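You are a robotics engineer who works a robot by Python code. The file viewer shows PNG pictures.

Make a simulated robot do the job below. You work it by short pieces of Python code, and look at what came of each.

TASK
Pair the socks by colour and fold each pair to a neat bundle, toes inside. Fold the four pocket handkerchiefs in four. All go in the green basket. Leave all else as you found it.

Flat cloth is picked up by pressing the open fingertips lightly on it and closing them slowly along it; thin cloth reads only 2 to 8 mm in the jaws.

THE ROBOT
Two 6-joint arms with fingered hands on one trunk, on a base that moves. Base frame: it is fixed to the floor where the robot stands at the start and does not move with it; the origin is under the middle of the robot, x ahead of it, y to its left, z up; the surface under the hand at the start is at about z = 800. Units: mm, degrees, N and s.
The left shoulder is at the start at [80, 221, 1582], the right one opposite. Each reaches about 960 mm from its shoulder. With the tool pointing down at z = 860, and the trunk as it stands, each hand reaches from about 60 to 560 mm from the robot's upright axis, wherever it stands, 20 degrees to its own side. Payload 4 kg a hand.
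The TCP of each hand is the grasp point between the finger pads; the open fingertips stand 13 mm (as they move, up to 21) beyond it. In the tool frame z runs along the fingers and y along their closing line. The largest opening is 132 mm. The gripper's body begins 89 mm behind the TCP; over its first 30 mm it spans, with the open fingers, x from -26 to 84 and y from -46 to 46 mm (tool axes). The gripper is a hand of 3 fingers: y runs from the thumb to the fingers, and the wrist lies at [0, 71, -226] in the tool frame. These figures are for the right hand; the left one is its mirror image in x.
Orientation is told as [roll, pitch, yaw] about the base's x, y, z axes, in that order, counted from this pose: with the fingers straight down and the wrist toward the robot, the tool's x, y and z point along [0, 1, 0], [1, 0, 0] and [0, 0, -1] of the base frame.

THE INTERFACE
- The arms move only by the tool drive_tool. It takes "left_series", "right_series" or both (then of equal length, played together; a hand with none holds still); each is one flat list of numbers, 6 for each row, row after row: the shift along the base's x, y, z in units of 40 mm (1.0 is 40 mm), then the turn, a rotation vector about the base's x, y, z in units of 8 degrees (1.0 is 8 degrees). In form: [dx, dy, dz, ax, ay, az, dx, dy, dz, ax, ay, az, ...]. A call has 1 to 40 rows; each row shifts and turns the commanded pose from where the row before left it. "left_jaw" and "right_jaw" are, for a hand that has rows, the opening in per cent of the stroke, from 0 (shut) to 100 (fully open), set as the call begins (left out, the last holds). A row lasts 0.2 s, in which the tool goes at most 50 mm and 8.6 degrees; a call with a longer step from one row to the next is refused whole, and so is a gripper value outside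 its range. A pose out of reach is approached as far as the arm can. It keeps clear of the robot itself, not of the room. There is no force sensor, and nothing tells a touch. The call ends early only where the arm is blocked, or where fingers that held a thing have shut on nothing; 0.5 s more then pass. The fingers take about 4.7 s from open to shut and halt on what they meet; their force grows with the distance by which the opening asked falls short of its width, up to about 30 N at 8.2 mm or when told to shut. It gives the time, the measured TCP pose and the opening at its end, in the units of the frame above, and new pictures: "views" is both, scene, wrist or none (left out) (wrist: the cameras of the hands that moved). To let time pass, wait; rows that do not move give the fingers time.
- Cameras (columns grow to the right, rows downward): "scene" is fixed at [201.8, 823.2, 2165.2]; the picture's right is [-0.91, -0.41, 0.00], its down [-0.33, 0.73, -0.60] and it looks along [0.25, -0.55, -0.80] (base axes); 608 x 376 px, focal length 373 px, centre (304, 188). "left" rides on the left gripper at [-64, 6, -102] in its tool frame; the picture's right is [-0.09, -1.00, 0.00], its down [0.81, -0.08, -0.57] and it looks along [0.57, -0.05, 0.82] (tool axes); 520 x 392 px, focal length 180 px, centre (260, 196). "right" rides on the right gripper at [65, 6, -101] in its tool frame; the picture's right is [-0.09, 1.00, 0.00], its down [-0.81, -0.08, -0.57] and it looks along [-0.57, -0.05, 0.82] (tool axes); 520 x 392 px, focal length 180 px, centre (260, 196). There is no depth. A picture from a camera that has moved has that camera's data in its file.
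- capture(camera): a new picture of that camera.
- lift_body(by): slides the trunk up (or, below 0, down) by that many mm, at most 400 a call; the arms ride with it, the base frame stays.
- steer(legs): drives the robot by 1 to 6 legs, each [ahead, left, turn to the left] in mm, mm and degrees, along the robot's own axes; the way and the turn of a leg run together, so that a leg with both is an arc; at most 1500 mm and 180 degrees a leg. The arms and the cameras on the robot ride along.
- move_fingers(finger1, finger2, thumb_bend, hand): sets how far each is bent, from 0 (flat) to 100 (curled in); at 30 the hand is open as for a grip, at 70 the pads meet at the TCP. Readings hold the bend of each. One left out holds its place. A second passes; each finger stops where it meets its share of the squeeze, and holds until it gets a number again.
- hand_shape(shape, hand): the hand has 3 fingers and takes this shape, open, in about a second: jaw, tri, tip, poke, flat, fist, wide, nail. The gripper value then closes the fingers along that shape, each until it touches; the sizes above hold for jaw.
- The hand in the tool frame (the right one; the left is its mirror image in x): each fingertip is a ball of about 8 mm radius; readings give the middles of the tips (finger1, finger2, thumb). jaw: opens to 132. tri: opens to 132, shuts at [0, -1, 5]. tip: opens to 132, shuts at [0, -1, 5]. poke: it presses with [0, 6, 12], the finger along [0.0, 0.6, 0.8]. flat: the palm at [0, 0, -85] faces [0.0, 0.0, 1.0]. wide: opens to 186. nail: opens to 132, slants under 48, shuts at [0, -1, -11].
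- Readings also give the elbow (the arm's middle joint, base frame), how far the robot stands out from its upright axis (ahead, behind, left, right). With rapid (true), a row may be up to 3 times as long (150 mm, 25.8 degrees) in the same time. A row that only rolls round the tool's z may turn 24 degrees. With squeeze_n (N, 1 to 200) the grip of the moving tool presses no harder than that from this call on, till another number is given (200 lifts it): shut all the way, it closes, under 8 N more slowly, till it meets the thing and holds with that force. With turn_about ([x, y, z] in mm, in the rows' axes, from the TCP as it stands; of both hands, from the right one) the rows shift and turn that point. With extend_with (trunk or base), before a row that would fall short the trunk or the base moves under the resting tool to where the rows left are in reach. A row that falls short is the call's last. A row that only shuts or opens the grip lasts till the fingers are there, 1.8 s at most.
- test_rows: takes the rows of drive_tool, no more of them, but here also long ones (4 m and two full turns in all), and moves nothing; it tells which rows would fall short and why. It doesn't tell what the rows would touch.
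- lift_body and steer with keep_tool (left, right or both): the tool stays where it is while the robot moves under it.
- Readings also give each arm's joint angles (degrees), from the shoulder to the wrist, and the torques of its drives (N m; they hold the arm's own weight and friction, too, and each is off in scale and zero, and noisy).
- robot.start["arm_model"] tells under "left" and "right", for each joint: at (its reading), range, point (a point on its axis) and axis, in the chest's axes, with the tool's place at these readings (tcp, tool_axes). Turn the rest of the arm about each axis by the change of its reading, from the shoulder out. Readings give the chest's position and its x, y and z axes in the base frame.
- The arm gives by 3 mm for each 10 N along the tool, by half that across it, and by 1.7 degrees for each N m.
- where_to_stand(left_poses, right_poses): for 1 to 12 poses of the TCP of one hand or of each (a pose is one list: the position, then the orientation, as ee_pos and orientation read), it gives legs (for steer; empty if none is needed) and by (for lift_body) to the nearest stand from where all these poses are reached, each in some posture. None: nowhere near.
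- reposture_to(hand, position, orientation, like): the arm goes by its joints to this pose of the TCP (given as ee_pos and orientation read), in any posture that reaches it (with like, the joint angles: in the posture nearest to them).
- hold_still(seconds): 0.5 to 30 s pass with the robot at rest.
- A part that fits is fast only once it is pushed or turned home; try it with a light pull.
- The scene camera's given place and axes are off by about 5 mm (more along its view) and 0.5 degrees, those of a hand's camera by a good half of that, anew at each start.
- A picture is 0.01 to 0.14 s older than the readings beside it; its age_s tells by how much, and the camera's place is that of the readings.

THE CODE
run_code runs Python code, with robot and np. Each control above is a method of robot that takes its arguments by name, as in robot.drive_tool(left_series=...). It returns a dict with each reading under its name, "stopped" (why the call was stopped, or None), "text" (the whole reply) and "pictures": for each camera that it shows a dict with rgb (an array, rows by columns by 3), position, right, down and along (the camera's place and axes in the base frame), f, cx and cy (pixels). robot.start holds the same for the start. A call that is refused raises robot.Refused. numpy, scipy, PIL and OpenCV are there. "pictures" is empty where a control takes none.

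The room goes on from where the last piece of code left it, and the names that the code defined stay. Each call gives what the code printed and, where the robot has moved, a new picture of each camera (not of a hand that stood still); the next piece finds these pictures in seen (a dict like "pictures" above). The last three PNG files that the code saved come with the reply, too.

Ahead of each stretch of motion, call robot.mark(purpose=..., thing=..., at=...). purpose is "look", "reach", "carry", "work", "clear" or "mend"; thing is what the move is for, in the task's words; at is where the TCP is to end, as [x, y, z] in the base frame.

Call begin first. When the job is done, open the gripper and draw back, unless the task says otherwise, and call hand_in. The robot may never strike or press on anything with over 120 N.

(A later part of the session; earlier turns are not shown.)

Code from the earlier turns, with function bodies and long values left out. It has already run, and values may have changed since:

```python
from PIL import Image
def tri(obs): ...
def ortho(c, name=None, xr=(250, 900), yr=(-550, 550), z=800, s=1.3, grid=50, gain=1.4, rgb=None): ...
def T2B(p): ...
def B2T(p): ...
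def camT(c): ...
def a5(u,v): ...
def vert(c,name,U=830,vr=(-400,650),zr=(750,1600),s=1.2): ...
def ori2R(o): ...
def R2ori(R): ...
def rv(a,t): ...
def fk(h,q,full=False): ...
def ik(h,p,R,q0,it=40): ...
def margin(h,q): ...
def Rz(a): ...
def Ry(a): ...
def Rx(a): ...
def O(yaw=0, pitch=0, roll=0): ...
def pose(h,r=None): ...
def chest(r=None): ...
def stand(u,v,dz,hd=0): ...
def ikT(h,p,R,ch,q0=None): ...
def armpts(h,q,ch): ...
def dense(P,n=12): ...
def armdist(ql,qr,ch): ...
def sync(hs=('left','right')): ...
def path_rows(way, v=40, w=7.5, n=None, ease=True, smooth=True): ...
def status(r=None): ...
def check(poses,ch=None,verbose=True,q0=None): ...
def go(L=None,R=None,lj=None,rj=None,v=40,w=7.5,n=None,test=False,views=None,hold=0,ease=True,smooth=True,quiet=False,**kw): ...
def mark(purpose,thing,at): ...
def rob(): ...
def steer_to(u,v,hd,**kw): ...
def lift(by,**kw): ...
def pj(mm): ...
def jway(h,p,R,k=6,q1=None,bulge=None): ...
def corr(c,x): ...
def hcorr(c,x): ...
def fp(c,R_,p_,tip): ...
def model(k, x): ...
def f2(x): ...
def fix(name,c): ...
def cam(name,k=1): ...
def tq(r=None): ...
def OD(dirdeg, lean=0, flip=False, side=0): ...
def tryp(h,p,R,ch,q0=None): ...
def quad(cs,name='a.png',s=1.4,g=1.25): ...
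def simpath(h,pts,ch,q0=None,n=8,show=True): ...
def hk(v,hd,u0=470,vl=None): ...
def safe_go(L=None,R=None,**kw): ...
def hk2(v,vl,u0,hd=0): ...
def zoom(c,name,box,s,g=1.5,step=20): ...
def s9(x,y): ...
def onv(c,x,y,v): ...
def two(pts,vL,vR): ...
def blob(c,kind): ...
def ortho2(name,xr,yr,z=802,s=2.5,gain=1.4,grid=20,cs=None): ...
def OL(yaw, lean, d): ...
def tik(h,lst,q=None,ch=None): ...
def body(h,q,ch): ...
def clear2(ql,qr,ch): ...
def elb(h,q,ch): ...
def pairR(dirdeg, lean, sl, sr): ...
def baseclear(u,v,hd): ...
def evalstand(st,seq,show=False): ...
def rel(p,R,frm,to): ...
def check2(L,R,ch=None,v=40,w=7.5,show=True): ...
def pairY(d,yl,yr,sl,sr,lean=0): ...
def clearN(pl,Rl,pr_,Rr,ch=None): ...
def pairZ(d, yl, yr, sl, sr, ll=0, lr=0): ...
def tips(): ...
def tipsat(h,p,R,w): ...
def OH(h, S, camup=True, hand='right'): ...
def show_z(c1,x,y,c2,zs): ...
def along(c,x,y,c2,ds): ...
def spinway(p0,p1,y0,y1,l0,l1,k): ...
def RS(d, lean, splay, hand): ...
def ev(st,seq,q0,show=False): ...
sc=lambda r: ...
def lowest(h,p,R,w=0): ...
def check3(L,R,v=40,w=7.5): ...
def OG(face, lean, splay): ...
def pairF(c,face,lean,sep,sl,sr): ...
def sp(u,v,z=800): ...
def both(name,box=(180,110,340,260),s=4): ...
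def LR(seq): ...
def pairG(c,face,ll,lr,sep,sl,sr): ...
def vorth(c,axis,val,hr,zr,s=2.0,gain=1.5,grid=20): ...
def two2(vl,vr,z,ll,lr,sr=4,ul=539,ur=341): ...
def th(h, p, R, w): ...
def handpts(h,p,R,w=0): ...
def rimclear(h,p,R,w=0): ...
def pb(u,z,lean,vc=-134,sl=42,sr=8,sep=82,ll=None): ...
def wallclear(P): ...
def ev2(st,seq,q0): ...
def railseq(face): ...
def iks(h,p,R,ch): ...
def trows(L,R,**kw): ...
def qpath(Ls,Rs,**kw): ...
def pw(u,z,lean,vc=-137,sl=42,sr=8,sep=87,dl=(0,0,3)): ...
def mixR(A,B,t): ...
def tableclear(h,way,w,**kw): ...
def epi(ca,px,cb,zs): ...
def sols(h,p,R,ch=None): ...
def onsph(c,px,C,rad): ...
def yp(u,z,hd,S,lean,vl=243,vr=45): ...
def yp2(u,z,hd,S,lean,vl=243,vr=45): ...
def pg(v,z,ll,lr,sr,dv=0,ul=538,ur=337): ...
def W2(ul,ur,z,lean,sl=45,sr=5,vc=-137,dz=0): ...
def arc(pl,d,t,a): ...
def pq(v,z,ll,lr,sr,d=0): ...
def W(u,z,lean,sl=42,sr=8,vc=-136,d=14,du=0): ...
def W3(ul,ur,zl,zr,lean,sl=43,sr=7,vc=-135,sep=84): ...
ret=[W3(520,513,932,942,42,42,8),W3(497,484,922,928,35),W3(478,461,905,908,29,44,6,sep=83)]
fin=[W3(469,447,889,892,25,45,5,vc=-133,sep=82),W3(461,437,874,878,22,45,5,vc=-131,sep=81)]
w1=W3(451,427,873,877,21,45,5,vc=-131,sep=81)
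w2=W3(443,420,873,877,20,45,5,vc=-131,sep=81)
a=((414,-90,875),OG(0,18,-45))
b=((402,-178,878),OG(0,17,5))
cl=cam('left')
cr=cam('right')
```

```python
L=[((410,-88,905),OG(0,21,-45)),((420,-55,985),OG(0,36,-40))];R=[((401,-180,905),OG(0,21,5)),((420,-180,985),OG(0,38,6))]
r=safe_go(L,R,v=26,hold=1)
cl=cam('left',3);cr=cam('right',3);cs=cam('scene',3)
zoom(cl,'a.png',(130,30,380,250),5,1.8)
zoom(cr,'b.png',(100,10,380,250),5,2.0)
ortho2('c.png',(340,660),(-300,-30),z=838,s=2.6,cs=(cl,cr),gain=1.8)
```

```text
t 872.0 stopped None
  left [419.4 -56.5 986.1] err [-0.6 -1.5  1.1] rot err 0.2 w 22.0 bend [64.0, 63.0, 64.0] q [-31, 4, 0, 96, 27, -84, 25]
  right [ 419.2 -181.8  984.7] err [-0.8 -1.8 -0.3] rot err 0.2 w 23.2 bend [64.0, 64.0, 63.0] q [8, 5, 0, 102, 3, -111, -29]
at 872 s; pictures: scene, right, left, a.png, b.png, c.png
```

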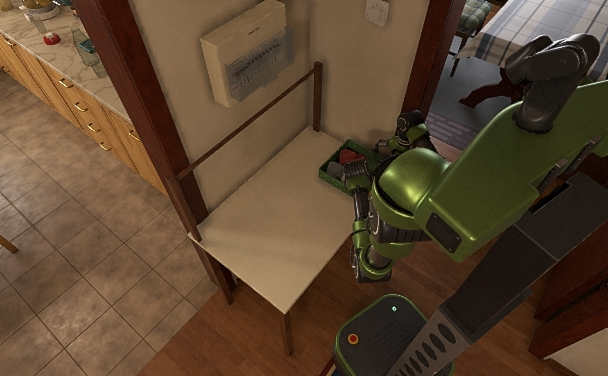

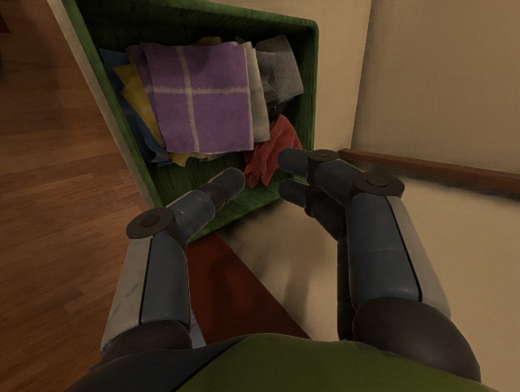

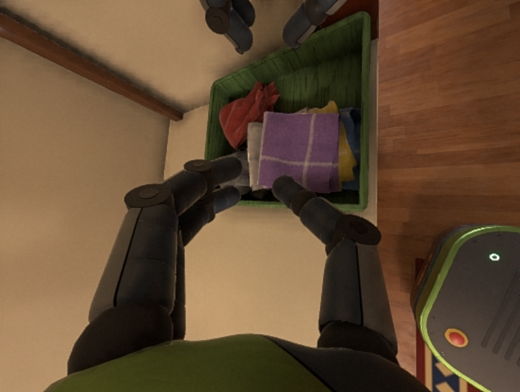

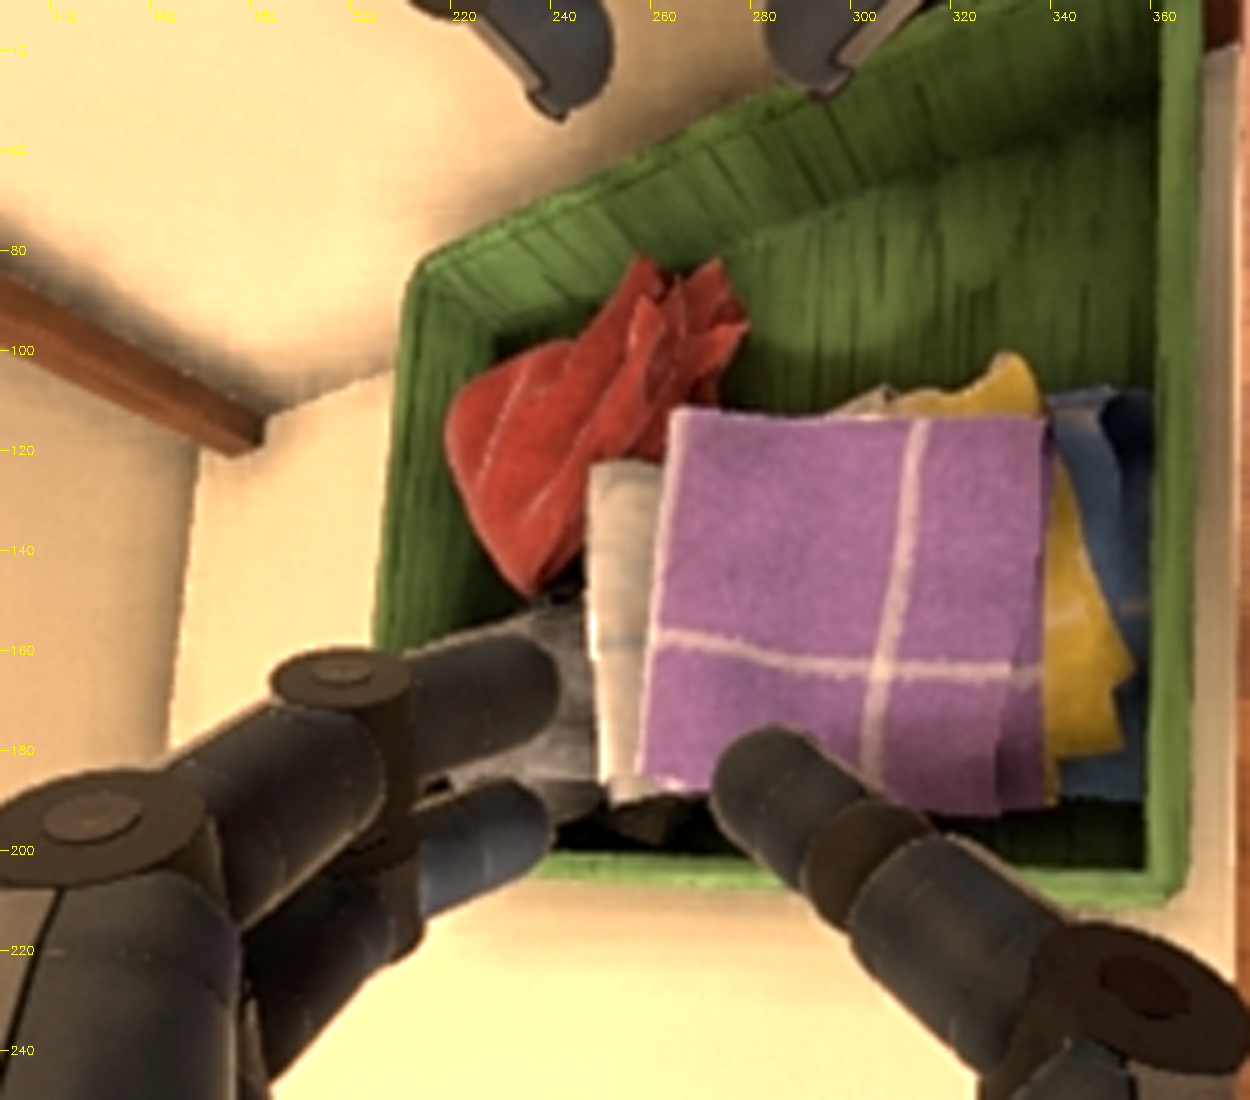

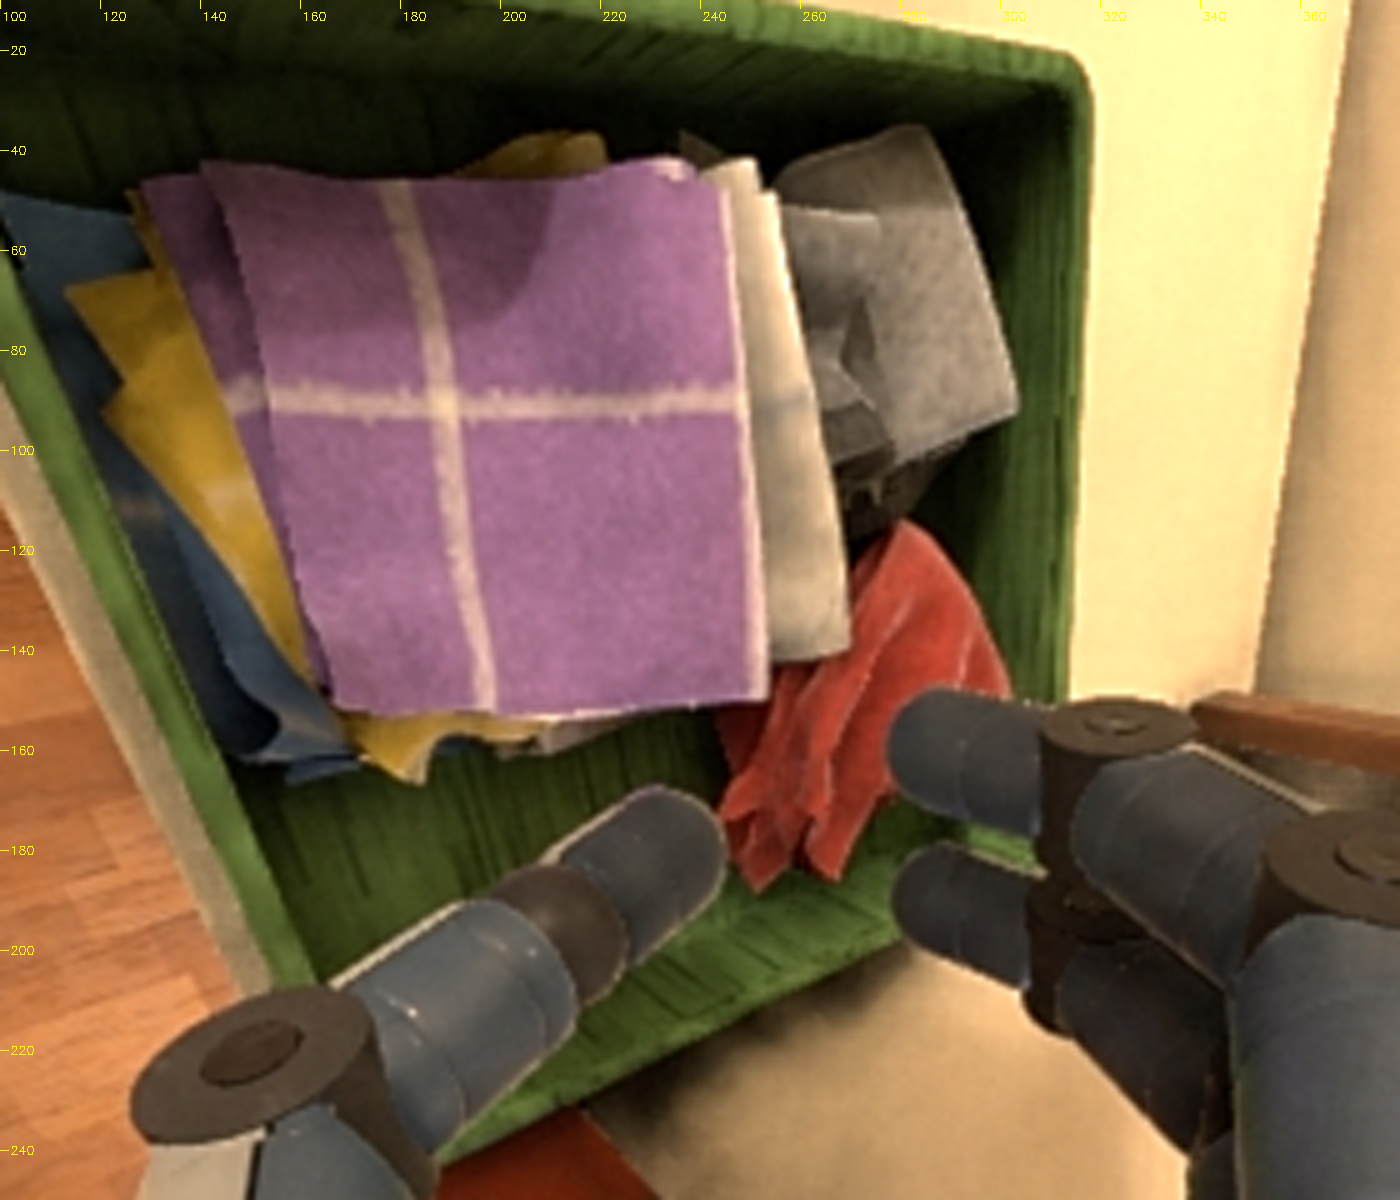

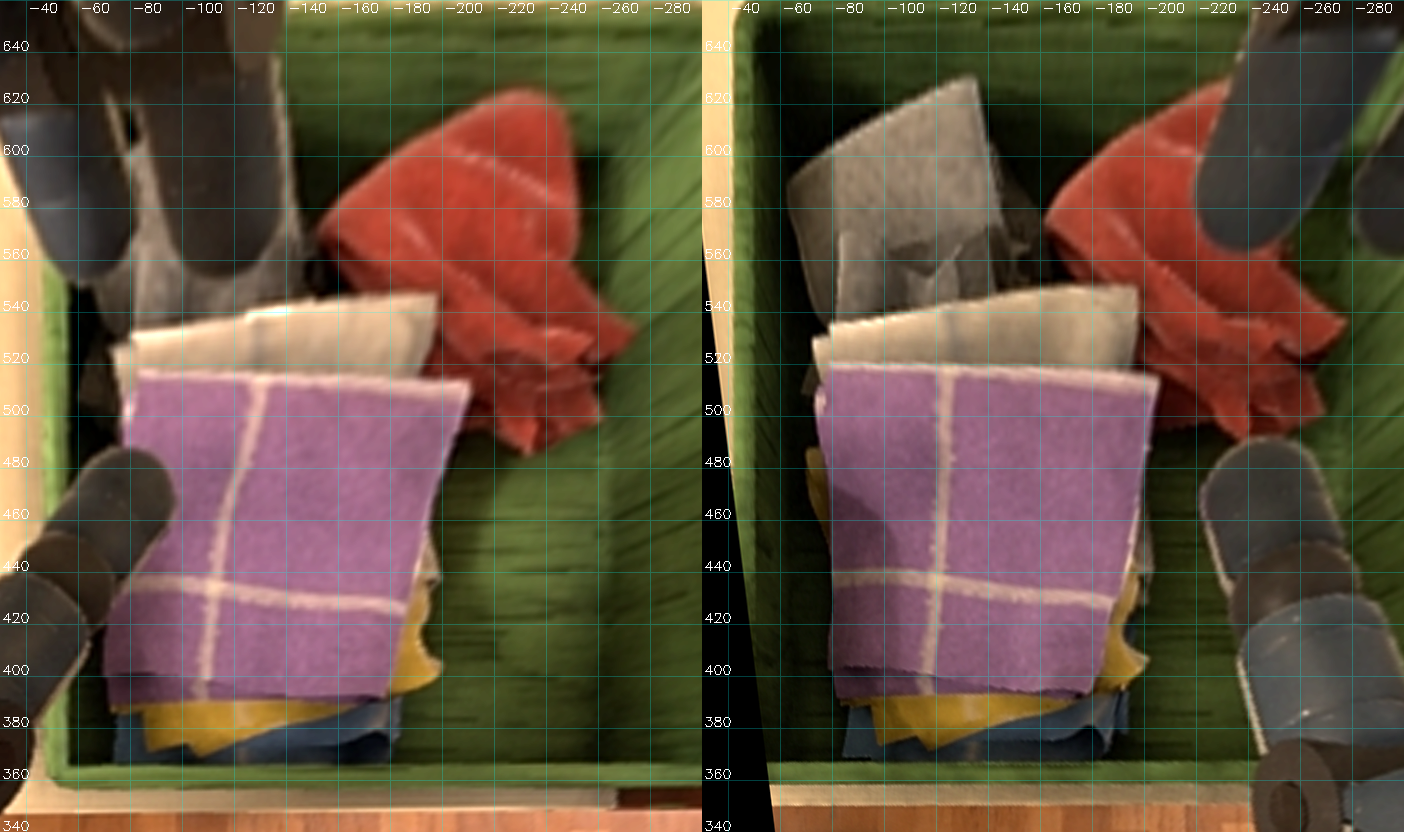

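```python
L=[((390,20,1020),OG(-5,48,-32)),((345,130,1030),OG(-15,58,-20))];R=[((385,-160,1015),OG(-3,48,6)),((320,-120,1030),OG(-12,58,6))]
mark('clear','green basket',(345,130,1030))
r=safe_go(L,R,lj=70,rj=70,v=32,hold=3)
cs=cam('scene',4);cr=cam('right',2)
zoom(cs,'a.png',(170,40,460,376),3,1.4,40)
zoom(cs,'b.png',(305,128,395,212),11,1.7,10)
zoom(cr,'c.png',(100,20,380,260),4,1.8)
Image.fromarray(np.concatenate([robot.start['pictures']['scene']['rgb'],np.asarray(cs['rgb']).astype(np.uint8)],1)).resize((1824,564),Image.LANCZOS).save('a.png')
```

```text
t 875.0 stopped None
  left [ 344.4  128.3 1030.5] err [-0.6 -1.7  0.5] rot err 0.1 w 93.1 bend [42.0, 42.0, 42.0] q [-34, -28, 0, 131, 3, -80, 22]
  right [ 319.2 -122.5 1030. ] err [-0.8 -2.5  0. ] rot err 0.4 w 92.3 bend [42.0, 42.0, 42.0] q [7, -24, 0, 130, 8, -89, -17]
at 875 s; pictures: scene, right, left, b.png, c.png, a.png
```

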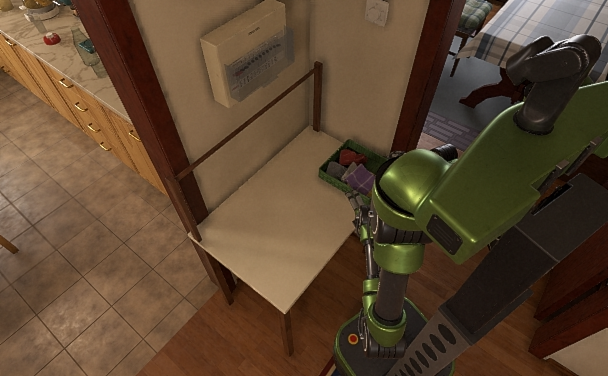

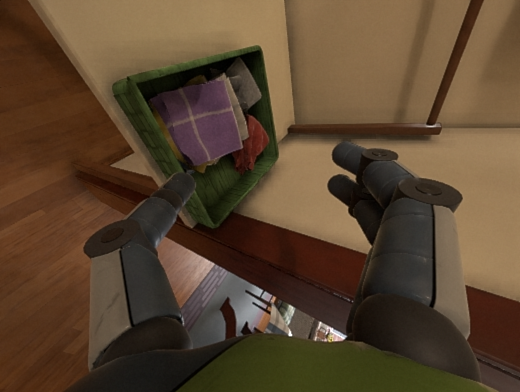

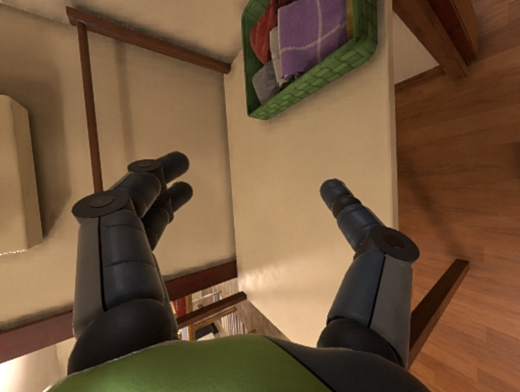

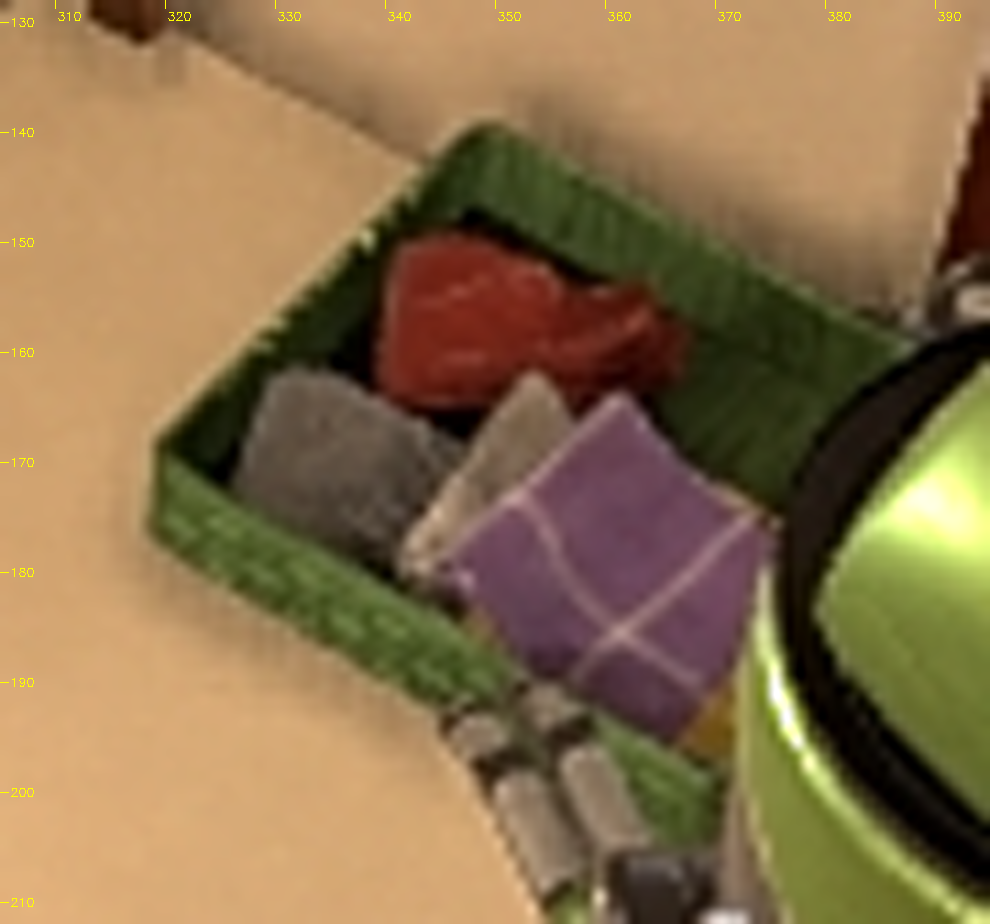

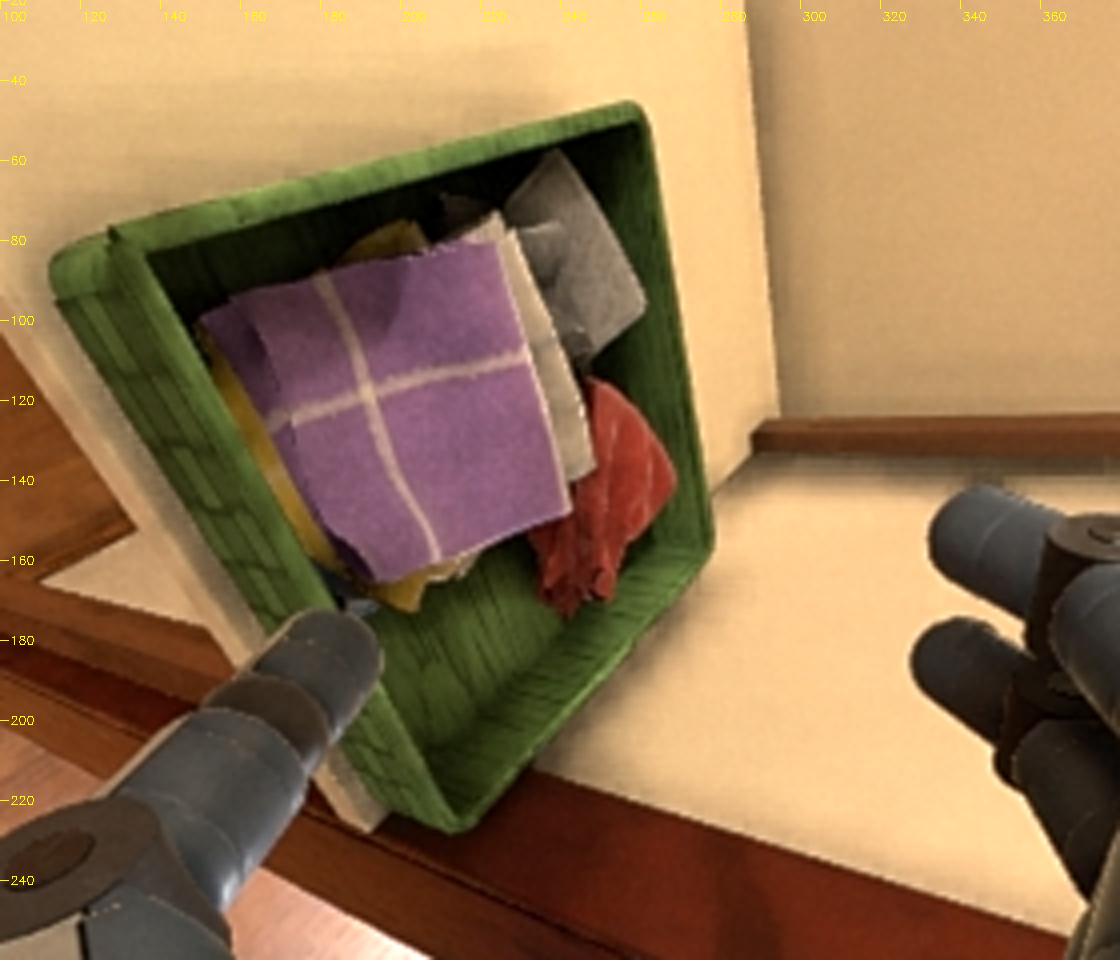

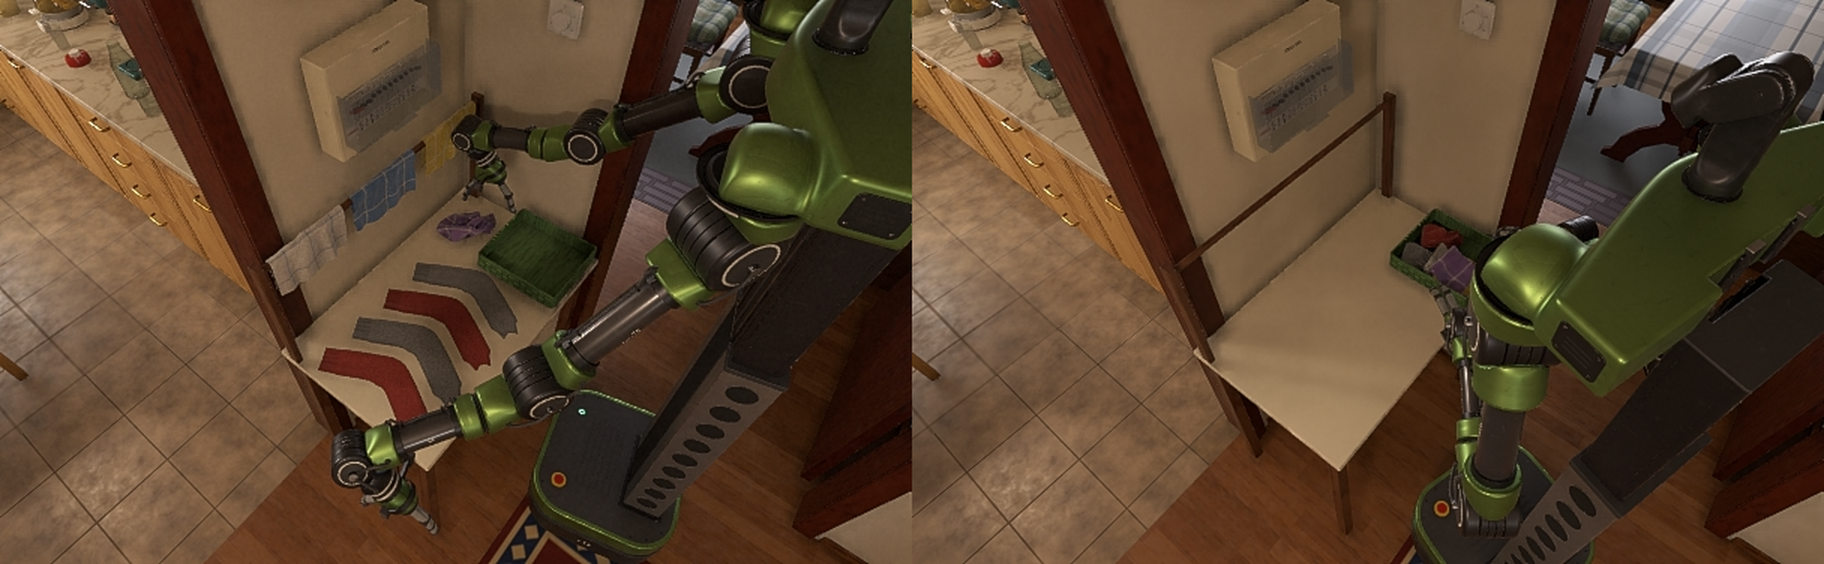

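Request:
hand_in()

```text
Handed in.
```

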